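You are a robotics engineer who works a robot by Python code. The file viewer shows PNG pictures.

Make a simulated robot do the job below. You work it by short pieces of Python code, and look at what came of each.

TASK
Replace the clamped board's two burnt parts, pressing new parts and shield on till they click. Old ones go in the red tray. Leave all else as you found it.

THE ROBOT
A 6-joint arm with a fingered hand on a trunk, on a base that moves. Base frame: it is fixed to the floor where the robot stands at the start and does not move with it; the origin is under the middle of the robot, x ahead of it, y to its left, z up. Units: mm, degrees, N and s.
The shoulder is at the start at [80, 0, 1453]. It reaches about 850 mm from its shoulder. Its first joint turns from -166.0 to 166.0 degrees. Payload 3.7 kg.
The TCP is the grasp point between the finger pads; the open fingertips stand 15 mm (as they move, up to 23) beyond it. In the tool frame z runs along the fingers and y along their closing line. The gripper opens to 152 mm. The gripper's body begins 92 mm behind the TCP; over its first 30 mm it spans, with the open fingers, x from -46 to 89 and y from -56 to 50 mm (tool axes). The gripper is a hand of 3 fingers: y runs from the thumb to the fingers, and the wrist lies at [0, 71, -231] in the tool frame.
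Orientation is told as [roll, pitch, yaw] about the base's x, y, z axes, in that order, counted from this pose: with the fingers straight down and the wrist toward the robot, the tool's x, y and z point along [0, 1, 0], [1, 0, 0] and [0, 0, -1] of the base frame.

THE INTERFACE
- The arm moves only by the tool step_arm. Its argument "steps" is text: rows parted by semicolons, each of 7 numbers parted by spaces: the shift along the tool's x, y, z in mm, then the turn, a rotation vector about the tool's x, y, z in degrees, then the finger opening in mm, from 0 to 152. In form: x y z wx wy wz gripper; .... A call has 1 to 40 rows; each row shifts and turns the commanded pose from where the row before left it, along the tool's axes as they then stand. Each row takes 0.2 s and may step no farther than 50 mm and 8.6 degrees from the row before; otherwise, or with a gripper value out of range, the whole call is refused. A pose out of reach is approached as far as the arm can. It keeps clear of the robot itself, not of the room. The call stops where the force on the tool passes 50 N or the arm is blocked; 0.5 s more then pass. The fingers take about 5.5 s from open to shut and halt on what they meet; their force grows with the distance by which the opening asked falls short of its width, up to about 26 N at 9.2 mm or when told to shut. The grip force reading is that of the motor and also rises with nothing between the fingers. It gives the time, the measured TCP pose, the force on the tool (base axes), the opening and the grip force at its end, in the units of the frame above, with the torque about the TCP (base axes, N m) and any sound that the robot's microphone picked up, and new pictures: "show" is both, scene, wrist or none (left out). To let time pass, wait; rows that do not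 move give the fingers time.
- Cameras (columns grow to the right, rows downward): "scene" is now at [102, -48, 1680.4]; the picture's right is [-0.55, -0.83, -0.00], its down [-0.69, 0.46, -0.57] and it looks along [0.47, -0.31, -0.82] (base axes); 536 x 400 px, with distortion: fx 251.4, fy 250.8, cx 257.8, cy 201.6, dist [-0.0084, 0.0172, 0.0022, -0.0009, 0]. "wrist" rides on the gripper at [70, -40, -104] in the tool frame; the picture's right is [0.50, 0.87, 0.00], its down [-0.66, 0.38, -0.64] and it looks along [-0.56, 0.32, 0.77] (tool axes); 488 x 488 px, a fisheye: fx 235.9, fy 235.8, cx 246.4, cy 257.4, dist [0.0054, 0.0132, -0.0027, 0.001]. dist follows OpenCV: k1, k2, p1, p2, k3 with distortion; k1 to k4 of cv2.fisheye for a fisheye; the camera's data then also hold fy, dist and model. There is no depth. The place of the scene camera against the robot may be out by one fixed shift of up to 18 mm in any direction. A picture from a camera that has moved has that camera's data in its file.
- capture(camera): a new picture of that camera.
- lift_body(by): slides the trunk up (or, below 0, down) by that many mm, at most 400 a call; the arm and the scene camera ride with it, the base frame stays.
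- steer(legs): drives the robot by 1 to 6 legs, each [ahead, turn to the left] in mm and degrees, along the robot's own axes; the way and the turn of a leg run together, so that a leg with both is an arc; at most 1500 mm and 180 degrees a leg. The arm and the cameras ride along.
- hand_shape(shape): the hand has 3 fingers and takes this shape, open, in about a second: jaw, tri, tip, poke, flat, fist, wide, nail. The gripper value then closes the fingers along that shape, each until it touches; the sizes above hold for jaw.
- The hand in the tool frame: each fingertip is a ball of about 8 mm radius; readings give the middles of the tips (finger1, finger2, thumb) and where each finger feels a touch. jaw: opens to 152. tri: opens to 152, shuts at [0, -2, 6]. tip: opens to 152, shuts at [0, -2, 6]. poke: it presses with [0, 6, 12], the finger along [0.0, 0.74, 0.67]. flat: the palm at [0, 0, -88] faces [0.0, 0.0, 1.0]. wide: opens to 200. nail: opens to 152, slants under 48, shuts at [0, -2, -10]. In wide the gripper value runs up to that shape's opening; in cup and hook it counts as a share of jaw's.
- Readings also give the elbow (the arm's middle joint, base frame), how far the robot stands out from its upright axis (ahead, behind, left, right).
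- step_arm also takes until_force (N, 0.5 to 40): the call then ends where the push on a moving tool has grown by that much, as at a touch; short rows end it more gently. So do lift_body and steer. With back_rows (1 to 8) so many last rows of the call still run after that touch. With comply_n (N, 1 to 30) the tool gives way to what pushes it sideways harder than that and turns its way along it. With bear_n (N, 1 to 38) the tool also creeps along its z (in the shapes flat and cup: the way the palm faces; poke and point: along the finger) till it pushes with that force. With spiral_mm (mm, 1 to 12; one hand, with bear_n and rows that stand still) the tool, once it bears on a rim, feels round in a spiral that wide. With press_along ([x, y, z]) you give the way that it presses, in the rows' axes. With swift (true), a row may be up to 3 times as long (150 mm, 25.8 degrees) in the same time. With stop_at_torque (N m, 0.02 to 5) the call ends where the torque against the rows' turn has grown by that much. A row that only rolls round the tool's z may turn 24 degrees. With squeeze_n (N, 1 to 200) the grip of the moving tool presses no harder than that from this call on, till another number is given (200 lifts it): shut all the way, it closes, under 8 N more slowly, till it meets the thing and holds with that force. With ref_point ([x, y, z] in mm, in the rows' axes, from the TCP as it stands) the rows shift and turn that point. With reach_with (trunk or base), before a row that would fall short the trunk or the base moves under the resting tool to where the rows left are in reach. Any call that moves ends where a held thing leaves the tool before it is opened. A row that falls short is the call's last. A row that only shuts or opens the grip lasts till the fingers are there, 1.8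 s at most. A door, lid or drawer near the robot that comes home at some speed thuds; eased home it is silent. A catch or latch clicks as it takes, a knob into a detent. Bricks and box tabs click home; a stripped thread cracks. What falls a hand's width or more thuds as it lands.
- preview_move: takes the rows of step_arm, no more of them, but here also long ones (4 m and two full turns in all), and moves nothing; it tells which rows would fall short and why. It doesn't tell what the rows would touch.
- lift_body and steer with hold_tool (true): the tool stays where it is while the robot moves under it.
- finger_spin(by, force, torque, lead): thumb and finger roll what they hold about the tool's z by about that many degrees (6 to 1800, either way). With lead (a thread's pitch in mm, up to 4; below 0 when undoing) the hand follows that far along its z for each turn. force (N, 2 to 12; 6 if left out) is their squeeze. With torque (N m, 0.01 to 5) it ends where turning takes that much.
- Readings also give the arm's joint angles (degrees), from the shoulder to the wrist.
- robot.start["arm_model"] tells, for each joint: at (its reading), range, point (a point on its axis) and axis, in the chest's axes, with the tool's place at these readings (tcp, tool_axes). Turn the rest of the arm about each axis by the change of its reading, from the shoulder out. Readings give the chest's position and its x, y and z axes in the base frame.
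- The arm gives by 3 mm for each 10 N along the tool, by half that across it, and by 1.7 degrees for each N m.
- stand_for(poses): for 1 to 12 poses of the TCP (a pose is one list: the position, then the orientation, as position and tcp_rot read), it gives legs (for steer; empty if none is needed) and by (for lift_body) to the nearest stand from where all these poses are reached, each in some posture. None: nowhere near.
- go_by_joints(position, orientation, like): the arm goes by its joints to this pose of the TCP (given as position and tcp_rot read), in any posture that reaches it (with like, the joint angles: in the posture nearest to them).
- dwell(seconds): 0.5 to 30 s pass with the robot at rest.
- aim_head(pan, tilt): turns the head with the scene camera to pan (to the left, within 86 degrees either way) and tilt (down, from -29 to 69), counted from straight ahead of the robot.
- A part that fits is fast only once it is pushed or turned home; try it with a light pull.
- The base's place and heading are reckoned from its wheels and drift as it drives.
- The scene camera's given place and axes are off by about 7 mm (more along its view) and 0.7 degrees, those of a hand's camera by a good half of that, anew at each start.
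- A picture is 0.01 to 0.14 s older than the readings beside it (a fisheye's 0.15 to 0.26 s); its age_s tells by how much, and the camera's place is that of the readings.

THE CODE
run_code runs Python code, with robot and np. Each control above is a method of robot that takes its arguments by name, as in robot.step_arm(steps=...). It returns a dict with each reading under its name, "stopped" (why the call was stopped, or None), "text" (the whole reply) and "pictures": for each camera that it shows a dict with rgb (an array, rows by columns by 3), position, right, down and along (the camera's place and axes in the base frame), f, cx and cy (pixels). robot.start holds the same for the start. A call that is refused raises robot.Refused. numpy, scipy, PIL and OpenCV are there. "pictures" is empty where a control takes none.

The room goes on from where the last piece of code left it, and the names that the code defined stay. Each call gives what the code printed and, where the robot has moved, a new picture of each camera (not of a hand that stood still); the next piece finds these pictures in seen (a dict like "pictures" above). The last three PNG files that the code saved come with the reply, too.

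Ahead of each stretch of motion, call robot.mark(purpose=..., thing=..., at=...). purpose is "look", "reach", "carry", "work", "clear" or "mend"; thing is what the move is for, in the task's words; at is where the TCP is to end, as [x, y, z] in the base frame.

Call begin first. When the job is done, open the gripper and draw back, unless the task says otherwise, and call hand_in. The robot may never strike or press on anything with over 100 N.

Request:
begin()

```text
The code runs in /workdir/runs/start0.
time_s: 0.0
position: [302.4, -382.6, 934.8]
tcp_rot: [0.0, 0.1, 0.0]
ft_force: [0.0, 1.3, 0.4]
ft_torque: [0.0, 0.03, -0.01]
gripper_width: 152.0
gripper_force: 0.1
shape: jaw
fingertips: [[72.6, 42.2, 6.5], [-73.2, 42.0, 6.2], [0.0, -84.2, 5.7]]
joint angles: [52.6, 33.8, 0.0, 58.8, -34.3, -115.2, -61.2]
elbow: [211.3, -173.6, 1189.5]
trunk travel left (down, up): [-813.0, 27.0]
robot x, y, heading: [-1.7, -1.7, -0.2]
stands out: [434.0, 268.0, 304.0, 468.0]
chest position: [-0.6, -0.7, 1452.5]
chest axes: [[1.0, 0.0, 0.0], [0.0, 1.0, 0.0001], [0.0, -0.0001, 1.0]]
head pan, tilt: [-33.6, 55.5]
at 0 s; pictures: scene, wrist
```

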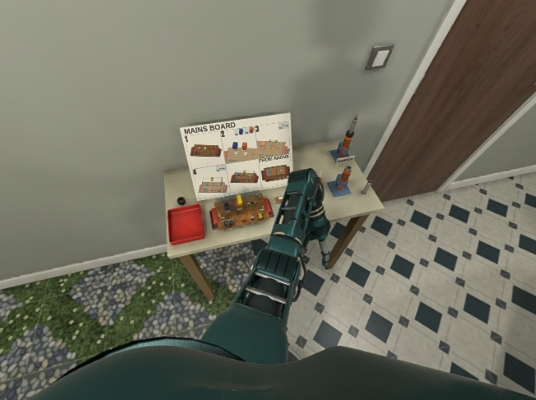

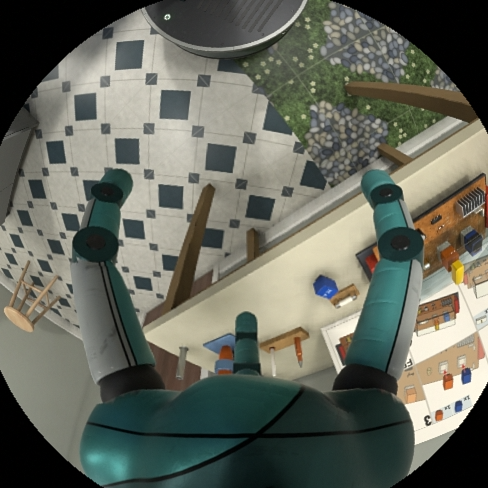

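```python
import numpy as np, cv2, json
from PIL import Image
s=robot.start
print(s.keys())
print(s['arm_model'])
for k,p in s['pictures'].items():
    print(k,{a:b for a,b in p.items() if a!='rgb'})
def save(p,name,box=None,scale=3):
    im=p['rgb'] if isinstance(p,dict) else p
    im=np.array(im).astype(np.uint8)
    if box: im=im[box[1]:box[3],box[0]:box[2]]
    im=cv2.resize(im,None,fx=scale,fy=scale,interpolation=cv2.INTER_CUBIC)
    Image.fromarray(im).save(name)
save(s['pictures']['scene'],'a.png',(150,100,400,280),5)
save(s['pictures']['wrist'],'b.png',(230,150,488,460),4)
```

```text
dict_keys(['stopped', 'text', 'time_s', 'position', 'tcp_rot', 'ft_force', 'ft_torque', 'gripper_width', 'gripper_force', 'shape', 'fingertips', 'joint angles', 'elbow', 'trunk travel left (down, up)', 'robot x, y, heading', 'stands out', 'chest position', 'chest axes', 'head pan, tilt', 'pictures', 'arm_model'])
{'at': [52.57, 33.81, 0.0, 58.81, -34.33, -115.17, -61.21], 'range': [[-164.0, 164.0], [-66.0, 124.0], [0.0, 0.0], [2.0, 147.0], [-164.0, 164.0], [-115.0, 55.0], [-172.0, 172.0]], 'point': [[80.0, 0.2, 98.3], [80.0, 0.2, 0.1], [114.6, -45.1, -85.0], [213.1, -173.8, -264.0], [264.9, -241.5, -295.2], [373.0, -382.6, -287.1], [328.0, -382.6, -340.7]], 'axis': [[0.0, -0.0001, -1.0], [-0.7941, -0.6078, 0.0001], [0.0, 0.0, 0.0], [-0.7941, -0.6078, 0.0001], [0.6072, -0.7932, 0.0457], [-0.6714, -0.4815, 0.5634], [-0.6428, -0.0001, -0.766]], 'slides': [False, False, False, False, False, False, False], 'tcp': [302.3, -382.7, -517.6], 'tool_axes': [[0.0, 1.0, -0.0002], [1.0, 0.0, 0.0], [0.0, -0.0002, -1.0]]}
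scene {'position': array([ 102. ,  -48. , 1680.4]), 'right': array([-5.527e-01, -8.334e-01, -1.000e-04]), 'down': array([-0.6869,  0.4557, -0.5662]), 'along': array([ 0.4719, -0.3129, -0.8243]), 'f': 251.4, 'cx': 257.8, 'cy': 201.6, 'fy': 250.8, 'dist': array([-0.0084,  0.0172,  0.0022, -0.0009,  0.    ]), 'model': 'radial', 'age_s': 0.023}
wrist {'position': array([ 262.7, -313. , 1038.6]), 'right': array([ 8.662e-01,  4.997e-01, -4.000e-04]), 'down': array([ 0.3822, -0.6623,  0.6444]), 'along': array([ 0.3217, -0.5583, -0.7648]), 'f': 235.9, 'cx': 246.4, 'cy': 257.4, 'fy': 235.8, 'dist': array([ 0.0054,  0.0132, -0.0027,  0.001 ]), 'model': 'fisheye', 'age_s': 0.217}
at 0 s; pictures: a.png, b.png
```

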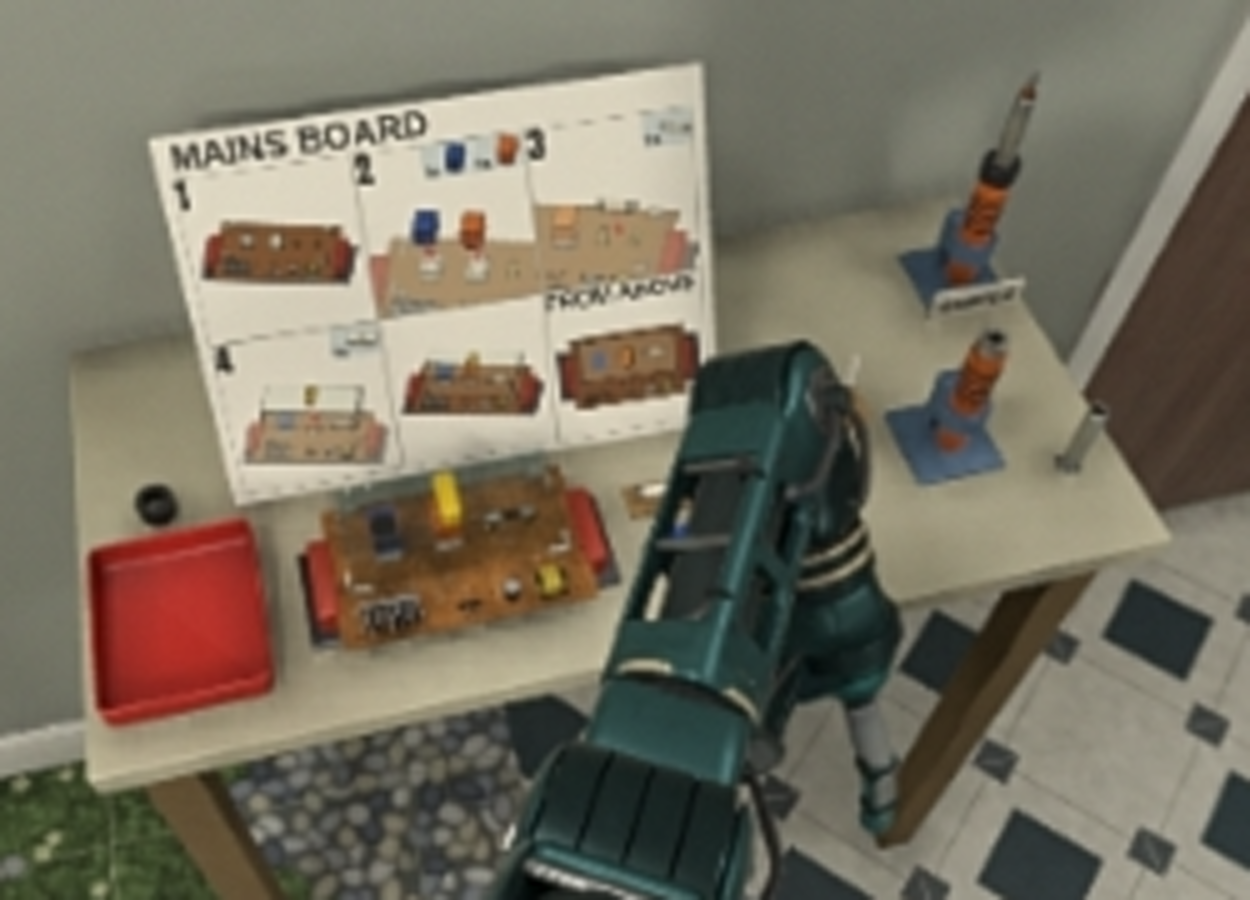

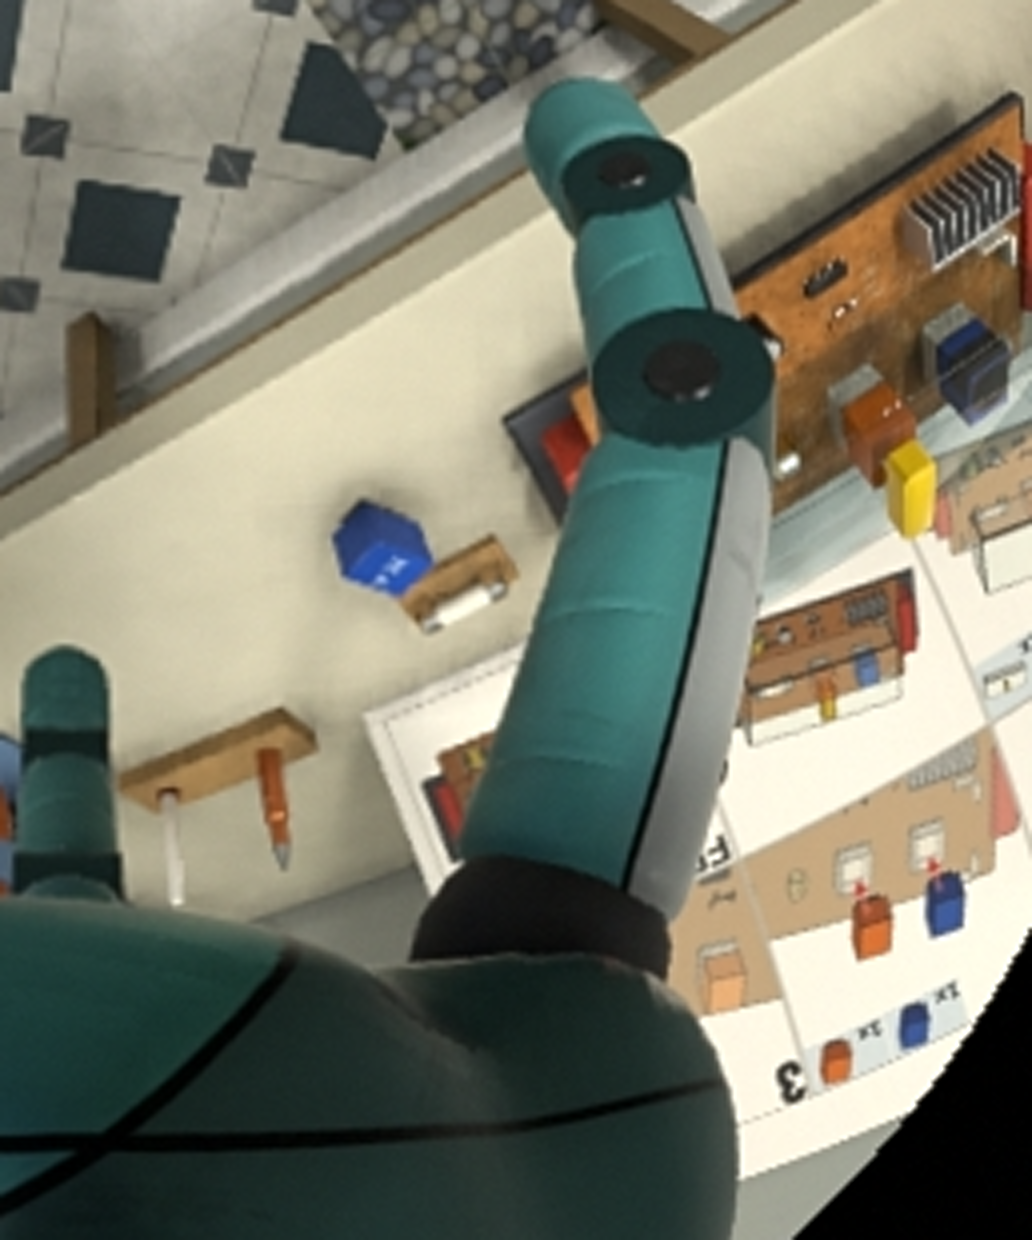

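```python
from scipy.spatial.transform import Rotation as Rot
def Kof(p): return np.array([[p['f'],0,p['cx']],[0,p.get('fy',p['f']),p['cy']],[0,0,1.]])
def Rof(p): return np.array([p['right'],p['down'],p['along']],float).T
def ray(p,uv):
    uv=np.array(uv,float).reshape(-1,1,2)
    if p['model']=='fisheye': n=cv2.fisheye.undistortPoints(uv,Kof(p),np.array(p['dist'],float))
    else: n=cv2.undistortPoints(uv,Kof(p),np.array(p['dist'],float))
    n=n.reshape(-1,2); d=np.c_[n,np.ones(len(n))]@Rof(p).T
    d/=np.linalg.norm(d,axis=1)[:,None]
    return d[0] if len(d)==1 else d
def proj(p,X):
    X=np.array(X,float).reshape(-1,3); c=(X-np.array(p['position']))@Rof(p)
    if p['model']=='fisheye':
        r=np.hypot(c[:,0],c[:,1])+1e-12; th=np.arctan2(r,c[:,2]); k=p['dist']
        td=th*(1+k[0]*th**2+k[1]*th**4+k[2]*th**6+k[3]*th**8)
        x=c[:,0]/r*td; y=c[:,1]/r*td
    else:
        x0=c[:,0]/c[:,2]; y0=c[:,1]/c[:,2]; k1,k2,p1,p2,k3=p['dist']; r2=x0*x0+y0*y0
        f=1+k1*r2+k2*r2**2+k3*r2**3
        x=x0*f+2*p1*x0*y0+p2*(r2+2*x0*x0); y=y0*f+p1*(r2+2*y0*y0)+2*p2*x0*y0
    o=np.c_[x*p['f']+p['cx'],y*p['fy']+p['cy']]
    return o[0] if len(o)==1 else o
def onz(p,uv,z):
    d=ray(p,uv); o=np.array(p['position']); 
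    if d.ndim==1: return o+d*(z-o[2])/d[2]
    return o+d*((z-o[2])/d[:,2])[:,None]
def tri(*obs):
    A=np.zeros((3,3));b=np.zeros(3)
    for p,uv in obs:
        d=ray(p,uv);M=np.eye(3)-np.outer(d,d);A+=M;b+=M@np.array(p['position'])
    X=np.linalg.solve(A,b)
    return X.round(1),[ (proj(p,X)-uv).round(1) for p,uv in obs]
def avg(cam,n=8):
    ps=[]
    for i in range(n):
        r=robot.capture(camera=cam); ps.append(r['pictures'][cam])
    p=dict(ps[-1]); p['rgb']=np.mean([q['rgb'].astype(float) for q in ps],0)
    return p
def view(p,target,name=None,fov=30,size=900,up=(0,0,1),aspect=1.0):
    o=np.array(p['position']); a=np.array(target,float)-o; a/=np.linalg.norm(a)
    r=np.cross(a,up); r/=np.linalg.norm(r); d=np.cross(a,r)
    W=size;H=int(size*aspect)
    f=W/2/np.tan(np.radians(fov/2))
    u,v=np.meshgrid(np.arange(W)-W/2,np.arange(H)-H/2)
    D=a+u[...,None]/f*r+v[...,None]/f*d
    m=proj(p,o+D.reshape(-1,3)*100).reshape(H,W,2).astype(np.float32)
    im=cv2.remap(np.array(p['rgb']).astype(np.float32),m[...,0],m[...,1],cv2.INTER_CUBIC)
    im=np.clip(im,0,255).astype(np.uint8)
    q=dict(rgb=im,position=o,right=r,down=d,along=a,f=f,fy=f,cx=W/2,cy=H/2,dist=np.zeros(5),model='radial')
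    if name: Image.fromarray(im).save(name)
    return q
S0=avg('scene');W0=avg('wrist')
sc=lambda x,y:np.array([150+(x+.5)/5-.5,100+(y+.5)/5-.5])
wr=lambda x,y:np.array([230+(x+.5)/4-.5,150+(y+.5)/4-.5])
print('knob top',tri((S0,sc(443,480)),(W0,wr(912,508))))
print('clamp corner',tri((S0,sc(619,583)),(W0,wr(503,418))))
print('table corner',tri((S0,sc(1168,537)),(W0,np.array([143,330]))))
print('pin top',tri((S0,sc(855,358)),(W0,wr(178,902))))
save(S0,'a.png',(170,105,305,240),8)
```

```text
knob top (array([ 647.3, -315.8,  850.4]), [array([ 0.4, -0.5]), array([ 0.6, -1.6])])
clamp corner (array([ 530.1, -416.2,  759.3]), [array([ 0.8, -0.7]), array([ 1.4, -2.5])])
table corner (array([ 288.8, -828.4,  768.8]), [array([1.2, 2.2]), array([3.4, 2.9])])
pin top (array([ 549.1, -680.7,  858.7]), [array([1.9, 0.4]), array([ 4.1, -0.5])])
at 0 s; pictures: a.png
```

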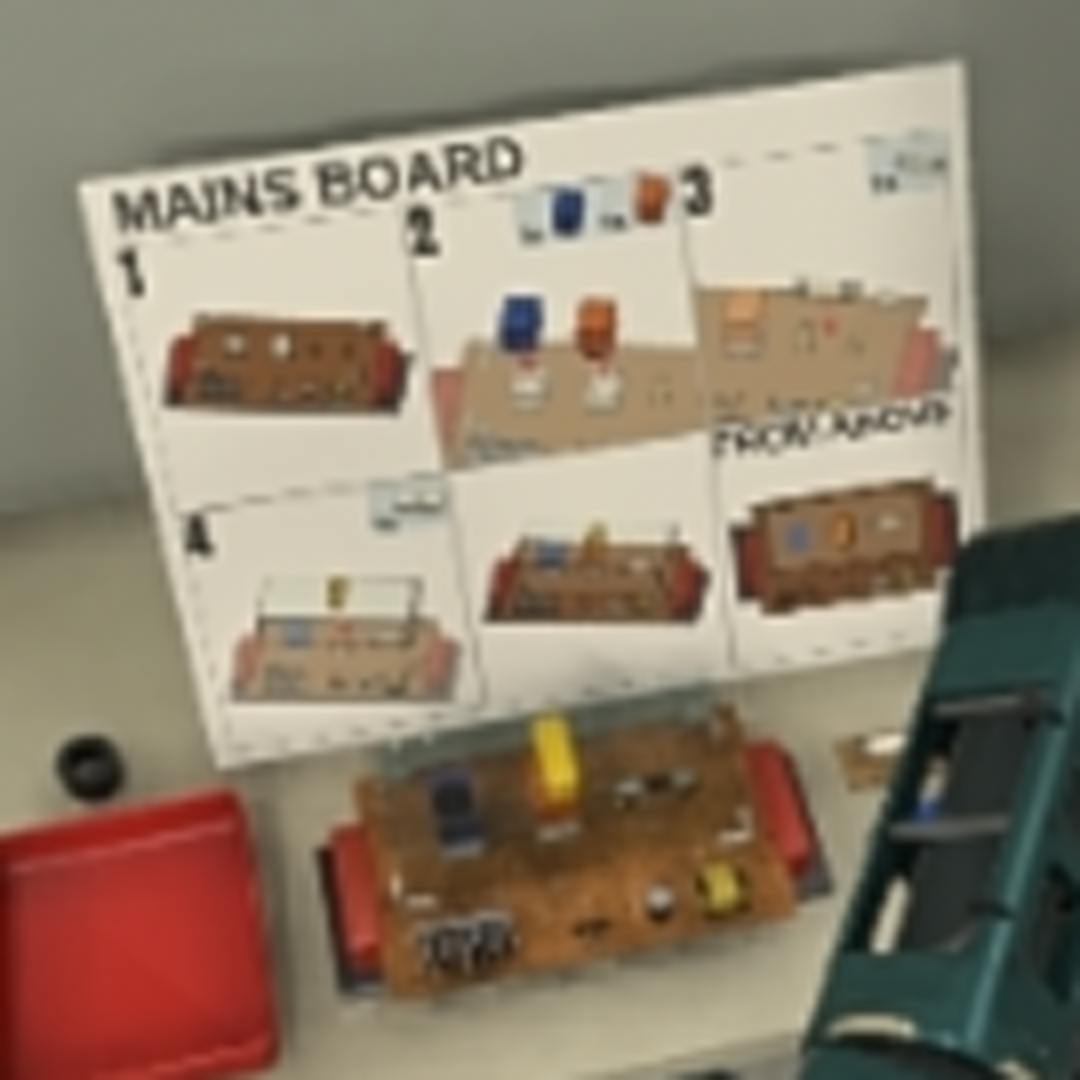

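```python
def top(p,z,c,half,res=1.0,ang=0,name=None,grid=50):
    # picture up = local x (ang), right = -local y
    a=np.radians(ang); ex=np.array([np.cos(a),np.sin(a),0]); ey=np.array([-np.sin(a),np.cos(a),0])
    W=int(2*half[1]/res);H=int(2*half[0]/res)
    u,v=np.meshgrid(np.arange(W),np.arange(H))
    lx=half[0]-v*res; ly=half[1]-u*res
    X=np.array([c[0],c[1],z])+lx[...,None]*ex+ly[...,None]*ey
    m=proj(p,X.reshape(-1,3)).reshape(H,W,2).astype(np.float32)
    im=np.clip(cv2.remap(np.array(p['rgb']).astype(np.float32),m[...,0],m[...,1],cv2.INTER_CUBIC),0,255).astype(np.uint8)
    if grid:
        ov=im.copy()
        for g in np.arange(-(half[0]//grid)*grid,half[0],grid):
            vv=int(round((half[0]-g)/res)); cv2.line(ov,(0,vv),(W,vv),(0,255,255),1); cv2.putText(im,str(int(g)),(2,vv-2),0,.4,(255,0,255),1);cv2.putText(ov,str(int(g)),(2,vv-2),0,.4,(255,0,255),1)
        for g in np.arange(-(half[1]//grid)*grid,half[1],grid):
            uu=int(round((half[1]-g)/res)); cv2.line(ov,(uu,0),(uu,H),(0,255,255),1); cv2.putText(im,str(int(g)),(uu+2,12),0,.4,(255,0,255),1);cv2.putText(ov,str(int(g)),(uu+2,12),0,.4,(255,0,255),1)
        im=cv2.addWeighted(im,.7,ov,.3,0)
    if name: Image.fromarray(im).save(name)
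    return im
for n,uv in dict(fl=(92,782),fr=(1168,537),bl=(72,355),sheet_bl=(240,505),tray_fl=(105,722),tray_fr=(272,690),tray_br=(247,520),tray_bl=(90,550)).items(): print(n,onz(S0,sc(*uv),757).round())
top(S0,757,(550,-400),(350,550),0.9,0,'a.png',100)
top(W0,757,(550,-400),(350,550),0.9,0,'b.png',100)
view(W0,(580,-380,780),'c.png',70,1100,aspect=.7);
```

```text
fl [610.  33. 757.]
fr [ 302. -843.  757.]
bl [1037. -119.  757.]
sheet_bl [ 784. -177.  757.]
tray_fl [652.   5. 757.]
tray_fr [ 603. -119.  757.]
tray_br [ 766. -176.  757.]
tray_bl [813. -48. 757.]
at 0 s; pictures: a.png, b.png, c.png
```

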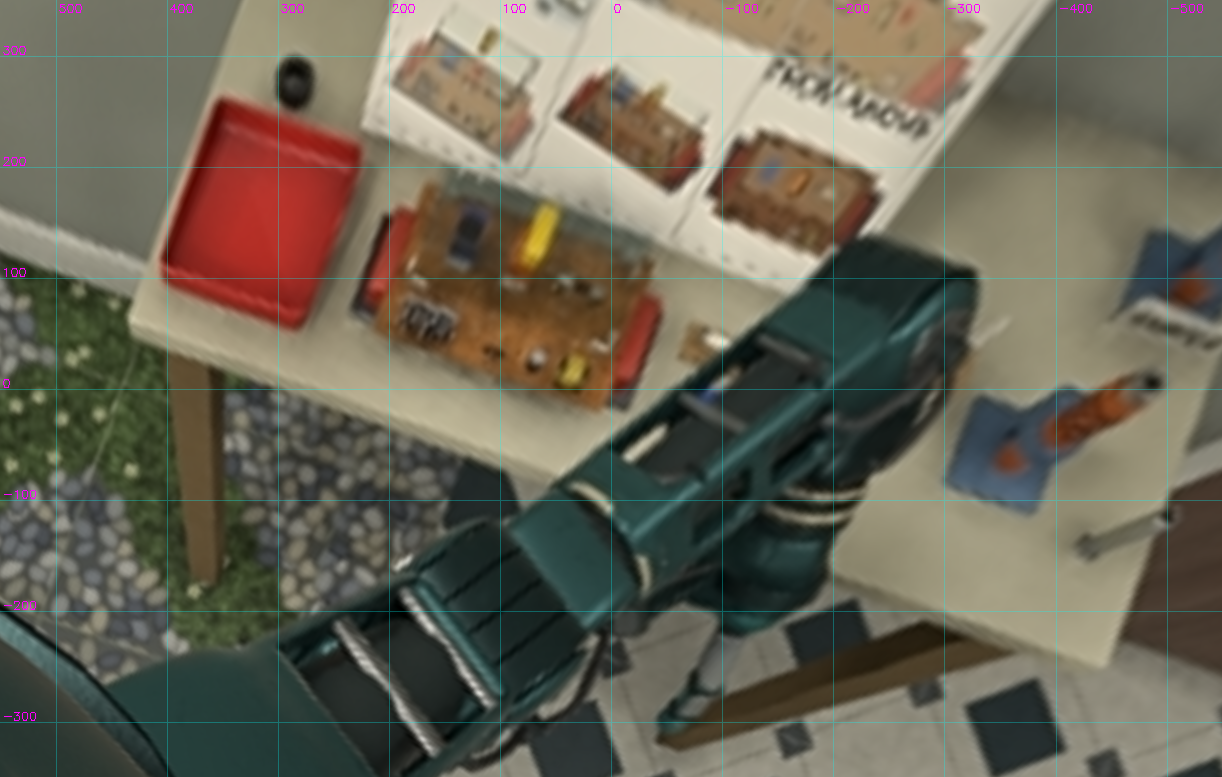

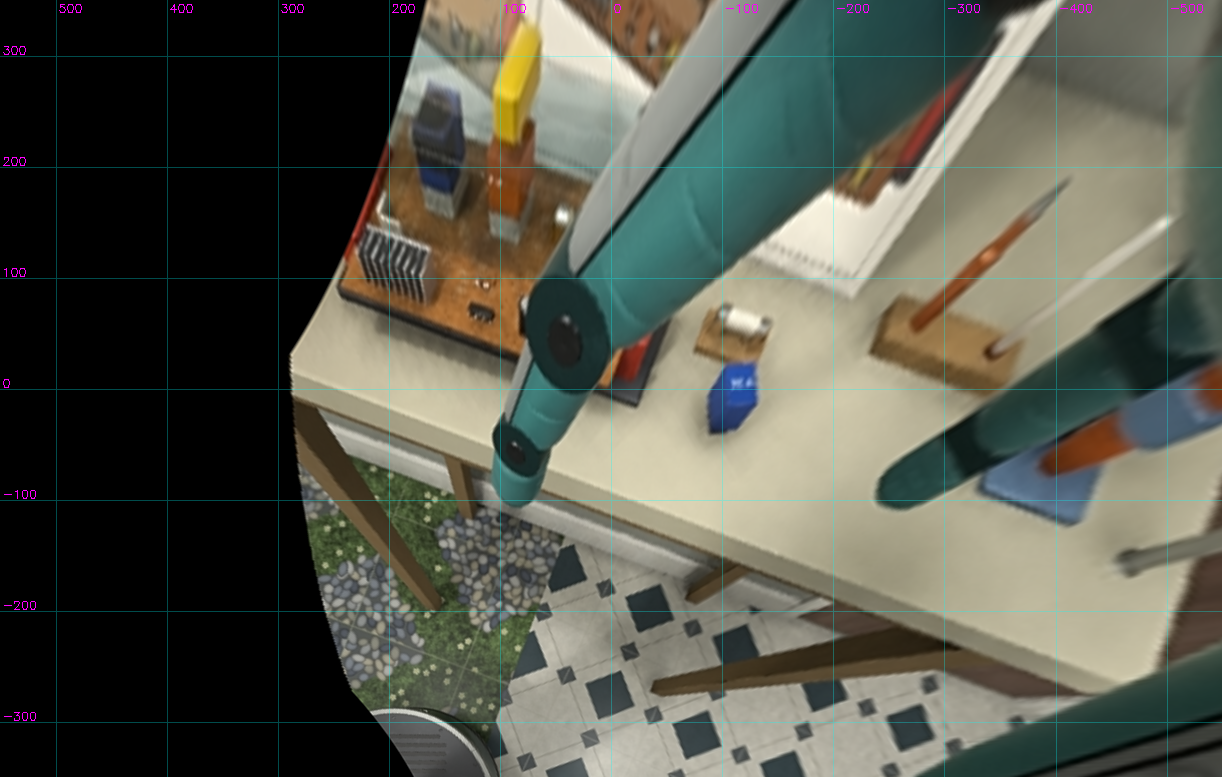

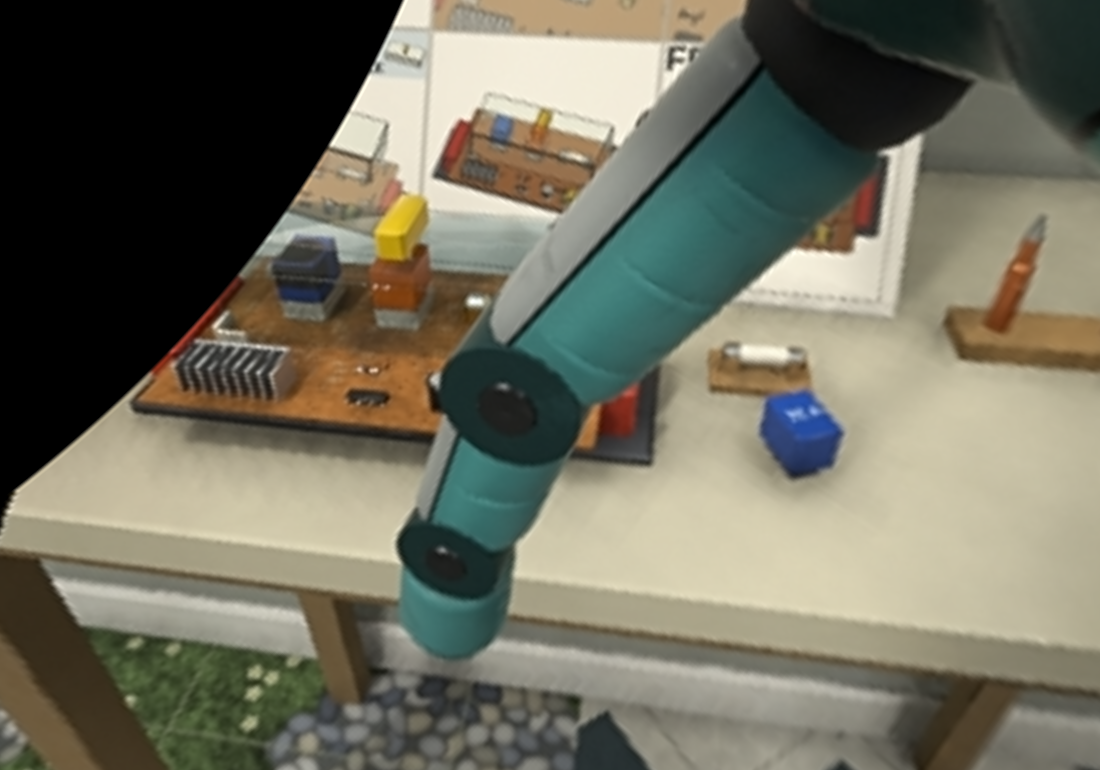

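```python
TA=-19.5
def L2B(x,y,z=None):
    a=np.radians(TA); X=np.array([x*np.cos(a)-y*np.sin(a),x*np.sin(a)+y*np.cos(a)])
    return X if z is None else np.r_[X,z]
def B2L(P):
    a=np.radians(TA); P=np.array(P,float); Q=P.copy(); Q[...,0]=P[...,0]*np.cos(a)+P[...,1]*np.sin(a); Q[...,1]=-P[...,0]*np.sin(a)+P[...,1]*np.cos(a); return Q
a=top(S0,757,L2B(700,-200),(200,550),0.9,TA,None,50)
b=top(W0,757,L2B(700,-200),(200,550),0.9,TA,None,50)
Image.fromarray(np.vstack([a,b])).save('a.png')
for yaw in (TA,TA+90,TA-90,TA+180):
    poses=[list(L2B(*p))+[0,0,yaw] for p in [(715,-83,840),(715,-83,930),(715,-25,800),(715,-150,785),(690,130,780),(660,-300,775),(720,-290,770),(620,-440,820)]]
    poses=[[float(v) for v in p] for p in poses]
    r=robot.stand_for(poses=poses); print(yaw,r['text'])
```

```text
-19.5 legs: None
by: None
70.5 legs: None
by: None
-109.5 legs: None
by: None
160.5 legs: [[0.0, -63.4], [335.4, 0.0], [0.0, 63.4]]
by: -200.0
at 0 s; pictures: scene, wrist, a.png
```

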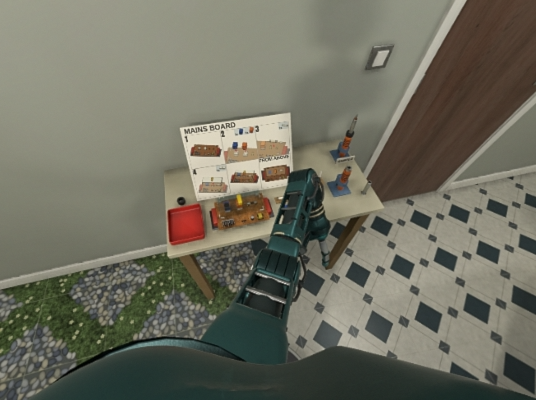

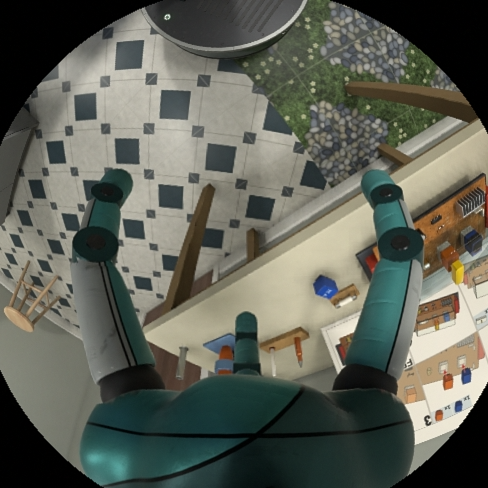

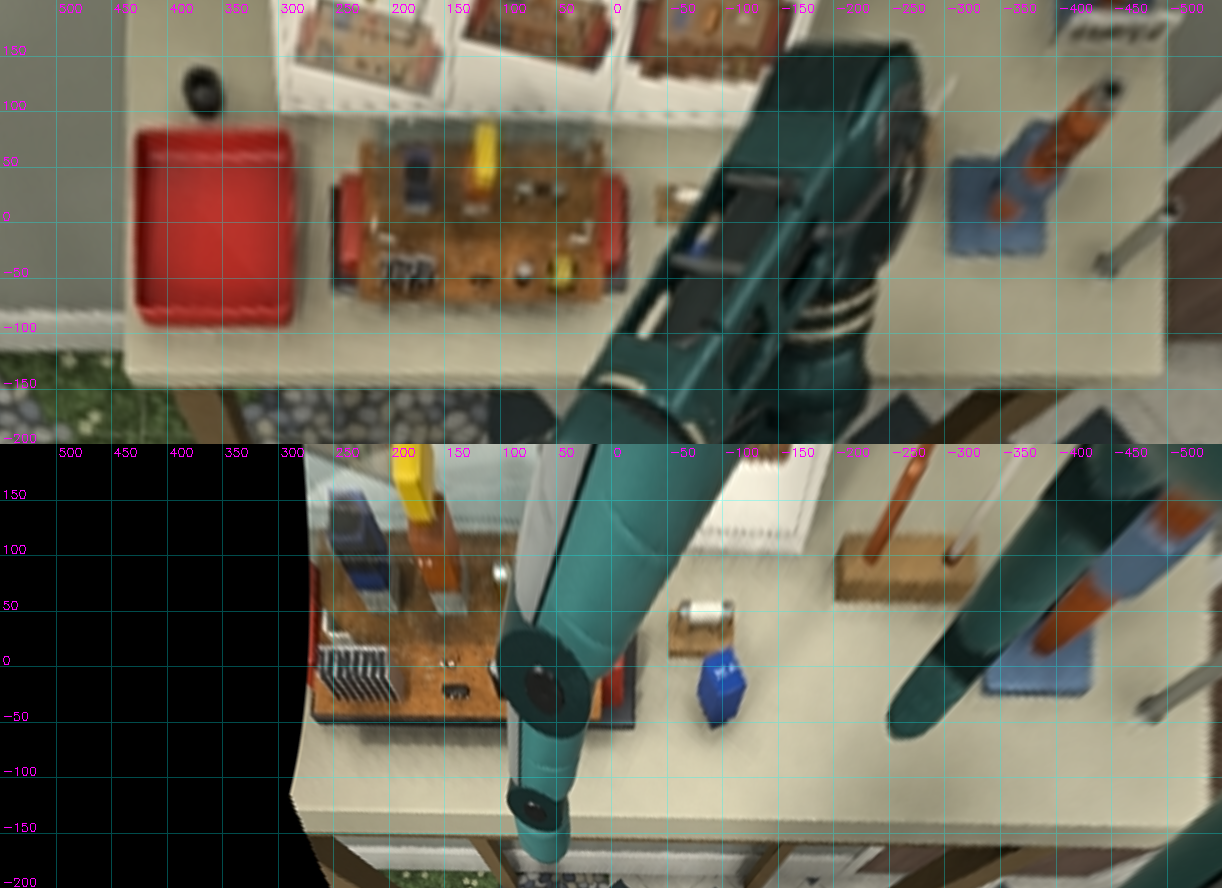

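```python
from scipy.optimize import least_squares
AM=s['arm_model']; AT=np.array(AM['at']); PT=np.array(AM['point']); AX=np.array(AM['axis']); RG=np.array(AM['range'])
IDX=[0,1,3,4,5,6]
R0=np.array([[0,1,0],[1,0,0],[0,0,-1.]]).T
def Rrpy(rpy): return Rot.from_euler('xyz',rpy,degrees=True).as_matrix()@R0
def rpyR(R): return Rot.from_matrix(R@R0.T).as_euler('xyz',degrees=True)
def rod(a,t):
    a=a/np.linalg.norm(a);K=np.array([[0,-a[2],a[1]],[a[2],0,-a[0]],[-a[1],a[0],0]]);return np.eye(3)+np.sin(t)*K+(1-np.cos(t))*K@K
def fk(q,pts=False):
    R=np.eye(3);t=np.zeros(3);out=[]
    for i in IDX:
        out.append(R@PT[i]+t)
        Ri=rod(AX[i],np.radians(q[i]-AT[i])); ti=PT[i]-Ri@PT[i]
        t=R@ti+t;R=R@Ri
    P=R@np.array(AM['tcp'])+t; RR=R@np.array(AM['tool_axes']).T
    return (P,RR,out) if pts else (P,RR)
def ik(P,R,chest,head,q0):
    Rc=rod(np.array([0,0,1.]),np.radians(head)); Pc=Rc.T@(np.array(P)-chest); Rr=Rc.T@R
    def f(x):
        q=np.zeros(7);q[IDX]=x;p,r=fk(q)
        return np.r_[p-Pc,Rot.from_matrix(r@Rr.T).as_rotvec()*300]
    o=least_squares(f,np.array(q0,float)[IDX],method='lm',max_nfev=200)
    q=np.zeros(7);q[IDX]=o.x
    return q,np.linalg.norm(o.fun)
print(fk(AT,True)); print(fk(np.zeros(7),True))
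# wrist centre in tool frame
print(np.array(AM['tool_axes'])@(PT[5]-AM['tcp']))
for cx,cy,cz in [(0,0,1250),(150,-100,1250),(200,-100,1250),(200,-100,1150),(200,-100,1350)]:
    print('chest',cx,cy,cz)
    for sgn in (1,-1):
        q=AT.copy()
        for yaw in range(0,271,30):
            q2,e=ik(L2B(715,-83,820),Rrpy([0,0,TA+sgn*yaw]),L2B(cx,cy,cz),TA,q)
            if e<1:q=q2
            if yaw%90==0: print(sgn*yaw,q2.round(),round(e,1))
```

```text
(array([ 302.3, -382.7, -517.6]), array([[ 0.e+00,  1.e+00,  0.e+00],
       [ 1.e+00,  0.e+00, -2.e-04],
       [-2.e-04,  0.e+00, -1.e+00]]), [array([80. ,  0.2, 98.3]), array([80. ,  0.2,  0.1]), array([ 213.1, -173.8, -264. ]), array([ 264.9, -241.5, -295.2]), array([ 373. , -382.6, -287.1]), array([ 328. , -382.6, -340.7])])
(array([ 1.73963101e+02,  3.19893998e-02, -8.24917333e+02]), array([[ 7.76547016e-05,  7.66043687e-01,  6.42788519e-01],
       [ 9.99999999e-01,  6.07193441e-05, -1.93171424e-04],
       [-1.87007447e-04,  6.42788508e-01, -7.66043681e-01]]), [array([80. ,  0.2, 98.3]), array([79.99220197,  0.19614851,  0.10000039]), array([ 1.15031504e+02,  1.12703704e-01, -3.41239509e+02]), array([ 7.99608236e+01,  9.03312716e-02, -4.24965352e+02]), array([ 7.99575124e+01,  1.52288801e-01, -6.02899121e+02]), array([ 7.99411310e+01,  1.32341912e-01, -6.72884543e+02])])
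[ 5.3900000e-02  7.0700000e+01 -2.3050002e+02]
chest 0 0 1250
0 [   7.   68.    0.   13.   -5. -109.   -7.] 102.3
90 [  1.  66.   0.  14. -41. -76. -82.] 46.7
180 [   8.   60.    0.   25.    8.  -45. -192.] 0.0
270 [  13.   66.    0.   13.   39.  -84. -289.] 60.3
0 [   7.   68.    0.   13.   -5. -109.   -7.] 102.3
-90 [ 13.  66.   0.  13.  39. -84.  71.] 60.3
-180 [   8.   60.    0.   25.    8.  -45. -192.] 0.0
-270 [  1.  66.   0.  14. -41. -76. -82.] 46.7
chest 150 -100 1250
0 [  -2.   53.    0.   40.    2. -133.    2.] 0.0
90 [ -10.   37.    0.   72.  -43. -111.  -95.] 0.0
180 [  -2.   24.    0.   96.   -2.  -80. -178.] 0.0
270 [   6.   36.    0.   73.   43. -109. -262.] 0.0
0 [  -2.   53.    0.   40.    2. -133.    2.] 0.0
-90 [   6.   36.    0.   73.   43. -109.   98.] 0.0
-180 [ -2.  24.   0.  96.  -2. -80. 182.] 0.0
-270 [ -10.   37.    0.   72.  -43. -111.  265.] 0.0
chest 200 -100 1250
0 [  -2.   40.    0.   67. -358. -146. -357.] 0.0
90 [ -11.   28.    0.   88. -405. -117. -460.] 0.0
180 [  -3.   16.    0.  108. -362.  -84. -538.] 0.0
270 [   7.   28.    0.   89. -315. -115. -617.] 0.0
0 [  -2.   40.    0.   67. -358. -146. -357.] 0.0
-90 [   7.   28.    0.   89. -315. -115. -257.] 0.0
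-180 [  -3.   16.    0.  108. -362.  -84. -178.] 0.0
-270 [ -11.   28.    0.   88. -405. -117. -100.] 0.0
chest 200 -100 1150
0 [  -2.   46.    0.   78. -176. -197. -174.] 0.0
90 [ -11.   36.    0.   97. -233. -232. -295.] 0.0
180 [  -3.   26.    0.  118. -182. -256. -358.] 0.0
270 [   7.   36.    0.   99. -128. -234. -422.] 0.0
0 [  -2.   46.    0.   78. -176. -197. -174.] 0.0
-90 [   7.   36.    0.   99. -128. -234.  -62.] 0.0
-180 [  -3.   26.    0.  118. -182. -256.    2.] 0.0
-270 [ -11.   36.    0.   97. -233. -232.   65.] 0.0
chest 200 -100 1350
0 [  -2.   41.    0.   43.    1. -123.    2.] 0.0
90 [ -11.   26.    0.   70.  -40. -102.  -85.] 0.0
180 [  -3.   11.    0.   92.   -2.  -64. -177.] 0.0
270 [   7.   25.    0.   72.   40. -100. -271.] 0.0
0 [  -2.   41.    0.   43.    1. -123.    2.] 0.0
-90 [   7.   25.    0.   72.   40. -100.   89.] 0.0
-180 [ -3.  11.   0.  92.  -2. -64. 183.] 0.0
-270 [ -11.   26.    0.   70.  -40. -102.  275.] 0.0
at 0 s; pictures: none, as the robot has not moved
```

```python
def aik(P,R,sh):
    # analytic, world aligned; sh = shoulder point; returns azimuth, q2,q4,q5,q6,q7, reach
    Wc=np.array(P)+R@np.array([0,70.7,-230.5]); d=Wc-sh
    az=np.arctan2(d[1],d[0]); h=np.hypot(d[0],d[1]); D=np.hypot(h,d[2])
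    l1=np.hypot(35,341.3); l2=np.hypot(35,261.7); a1=np.arctan2(35,341.3); a2=np.arctan2(35,261.7)
    if D>l1+l2: return None
    g=np.arccos((D*D-l1*l1-l2*l2)/(2*l1*l2)); b=np.arctan2(h,-d[2])-np.arctan2(l2*np.sin(g),l1+l2*np.cos(g))
    q2=b-a1; q4=g+a1+a2
    Rf=rod(np.array([0,0,1.]),az)@rod(np.array([0,-1.,0]),q2+q4)
    M=Rf.T@R@RZ.T
    e=Rot.from_matrix(M).as_euler('ZYZ',degrees=True)
    return np.array([-np.degrees(az),np.degrees(q2),np.degrees(q4),-e[0],-e[1],-e[2],D])
RZ=fk(np.zeros(7))[1]
print(aik([302.4,-382.6,934.8],Rrpy([0,0,0]),np.array([80,0,1452.5])),AT)
def margin(poses,sh):
    m=[]
    for x,y,z,yw in poses:
        q=aik([x,y,z],Rrpy([0,0,yw]),np.array(sh,float))
        if q is None: m.append(-99);continue
        m.append(min(q[4]+115,172-abs(q[5]),(600-q[6])/2,147-q[2]))
    return np.array(m)
common=[(700,-75,865,90),(700,-75,940,90),(600,-470,845,90),(600,-470,930,90),(700,-20,825,90),(650,-290,795,120),(680,120,810,150)]
for nm,ex in dict(sym=[(700,-135,810,120),(700,-275,795,120)],y180=[(700,-135,810,180),(700,-275,795,180)]).items():
    res=[]
    for sx in (220,260,300,330):
        for sy in range(-450,100,50):
            for sz in range(1200,1480,40):
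                m=margin(common+ex,(sx,sy,sz)); res.append((m.min(),sx,sy,sz,m.round()))
    res.sort(key=lambda t:-t[0]); print(nm)
    for r in res[:8]: print(r)
```

```text
[  52.54520497   33.79892474   58.81005839  -34.31454157 -115.18329734
  -61.19344497  561.04742224] [  52.57   33.81    0.     58.81  -34.33 -115.17  -61.21]
sym
(np.float64(6.3715187520120935), 300, -50, 1440, array([20.,  8.,  6., 31., 18., 25., 25., 29., 12.]))
(np.float64(5.785908426382804), 330, -50, 1440, array([18.,  6., 14., 32., 21., 32., 33., 39., 21.]))
(np.float64(5.608465750958402), 260, -50, 1400, array([17.,  6.,  7., 28., 16., 27., 26., 29., 12.]))
(np.float64(4.543466262035892), 220, -50, 1360, array([16.,  5.,  5., 23., 11., 26., 25., 26., 10.]))
(np.float64(4.462732358255053), 330, 0, 1400, array([16.,  4.,  9., 28., 17., 20., 43., 46., 27.]))
(np.float64(4.119435065794448), 300, -100, 1440, array([17.,  4., 21., 38., 13., 32., 14., 29., 18.]))
(np.float64(2.3022556832507775), 260, -100, 1400, array([14.,  2., 21., 35., 11., 34., 16., 29., 19.]))
(np.float64(2.1994207527459935), 300, 0, 1400, array([18.,  6.,  2., 23., 20., 24., 45., 41., 18.]))
y180
(np.float64(6.3715187520120935), 300, -50, 1440, array([20.,  8.,  6., 31., 18., 25., 25., 13., 12.]))
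(np.float64(5.785908426382804), 330, -50, 1440, array([18.,  6., 14., 32., 21., 32., 33., 14., 21.]))
(np.float64(5.608465750958402), 260, -50, 1400, array([17.,  6.,  7., 28., 16., 27., 26.,  9., 14.]))
(np.float64(4.543466262035892), 220, -50, 1360, array([16.,  5.,  5., 23., 11., 26., 25.,  6., 13.]))
(np.float64(4.462732358255053), 330, 0, 1400, array([16.,  4.,  9., 28., 17., 20., 43., 21., 24.]))
(np.float64(2.1994207527459935), 300, 0, 1400, array([18.,  6.,  2., 23., 20., 24., 45., 20., 15.]))
(np.float64(2.060486290217341), 300, -50, 1400, array([13.,  2., 18., 32., 16., 31., 39., 10., 26.]))
(np.float64(1.7925470414932647), 330, 50, 1360, array([15.,  3.,  2., 20., 16., 11., 39., 26., 23.]))
at 0 s; pictures: none, as the robot has not moved
```

```python
robot.mark(purpose="reach",thing="shield",at=[float(v) for v in L2B(700,-75,930)])
r=robot.steer(legs=[[232,-40]]); print(r['text'])
last=r
```

```text
time_s: 2.4
position: [200.2, -565.8, 936.3]
tcp_rot: [0.1, 0.0, -39.5]
ft_force: [-0.7, 0.7, -0.1]
ft_torque: [-0.02, -0.01, 0.0]
gripper_width: 152.0
gripper_force: 0.0
shape: jaw
fingertips: [[72.6, 42.2, 6.5], [-73.2, 42.0, 6.2], [0.0, -84.2, 5.7]]
joint angles: [52.6, 33.9, 0.0, 58.7, -34.3, -115.1, -61.2]
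elbow: [265.4, -346.2, 1188.9]
trunk travel left (down, up): [-813.0, 27.0]
robot x, y, heading: [211.1, -76.7, -39.5]
stands out: [433.0, 268.0, 304.0, 468.0]
chest position: [213.3, -77.1, 1452.5]
chest axes: [[0.7703, -0.6377, 0.0009], [0.6377, 0.7703, -0.0002], [-0.0005, 0.0007, 1.0]]
head pan, tilt: [-33.6, 55.5]
at 2 s; pictures: scene, wrist
```

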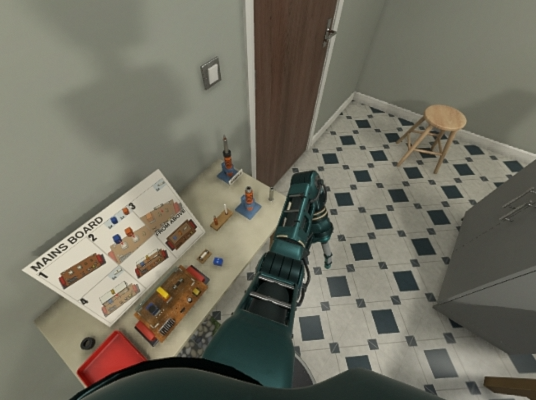

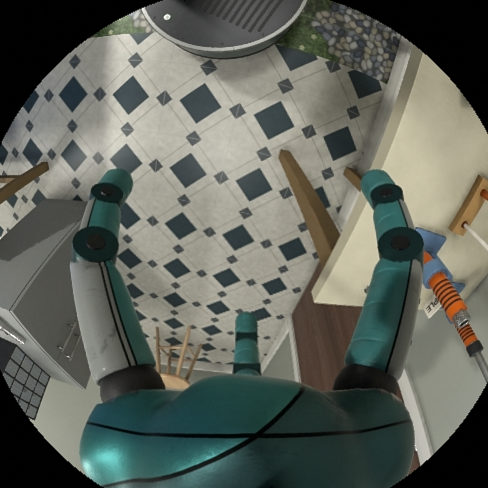

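```python
S1=avg('scene');W1=avg('wrist',4)
robot.mark(purpose="look",thing="clamped board",at=[200.2,-565.8,936.3])
r=robot.aim_head(pan=5,tilt=60); last=r
S2=avg('scene',12)
a=top(S2,778,L2B(700,-200),(200,500),0.8,TA,'a.png',50)
view(S2,L2B(850,-130,880),'b.png',45,1200,aspect=.8)
top(W1,778,L2B(700,-200),(200,500),0.8,TA,'c.png',50);
```

```text
at 4 s; pictures: scene, wrist, a.png, b.png, c.png
```

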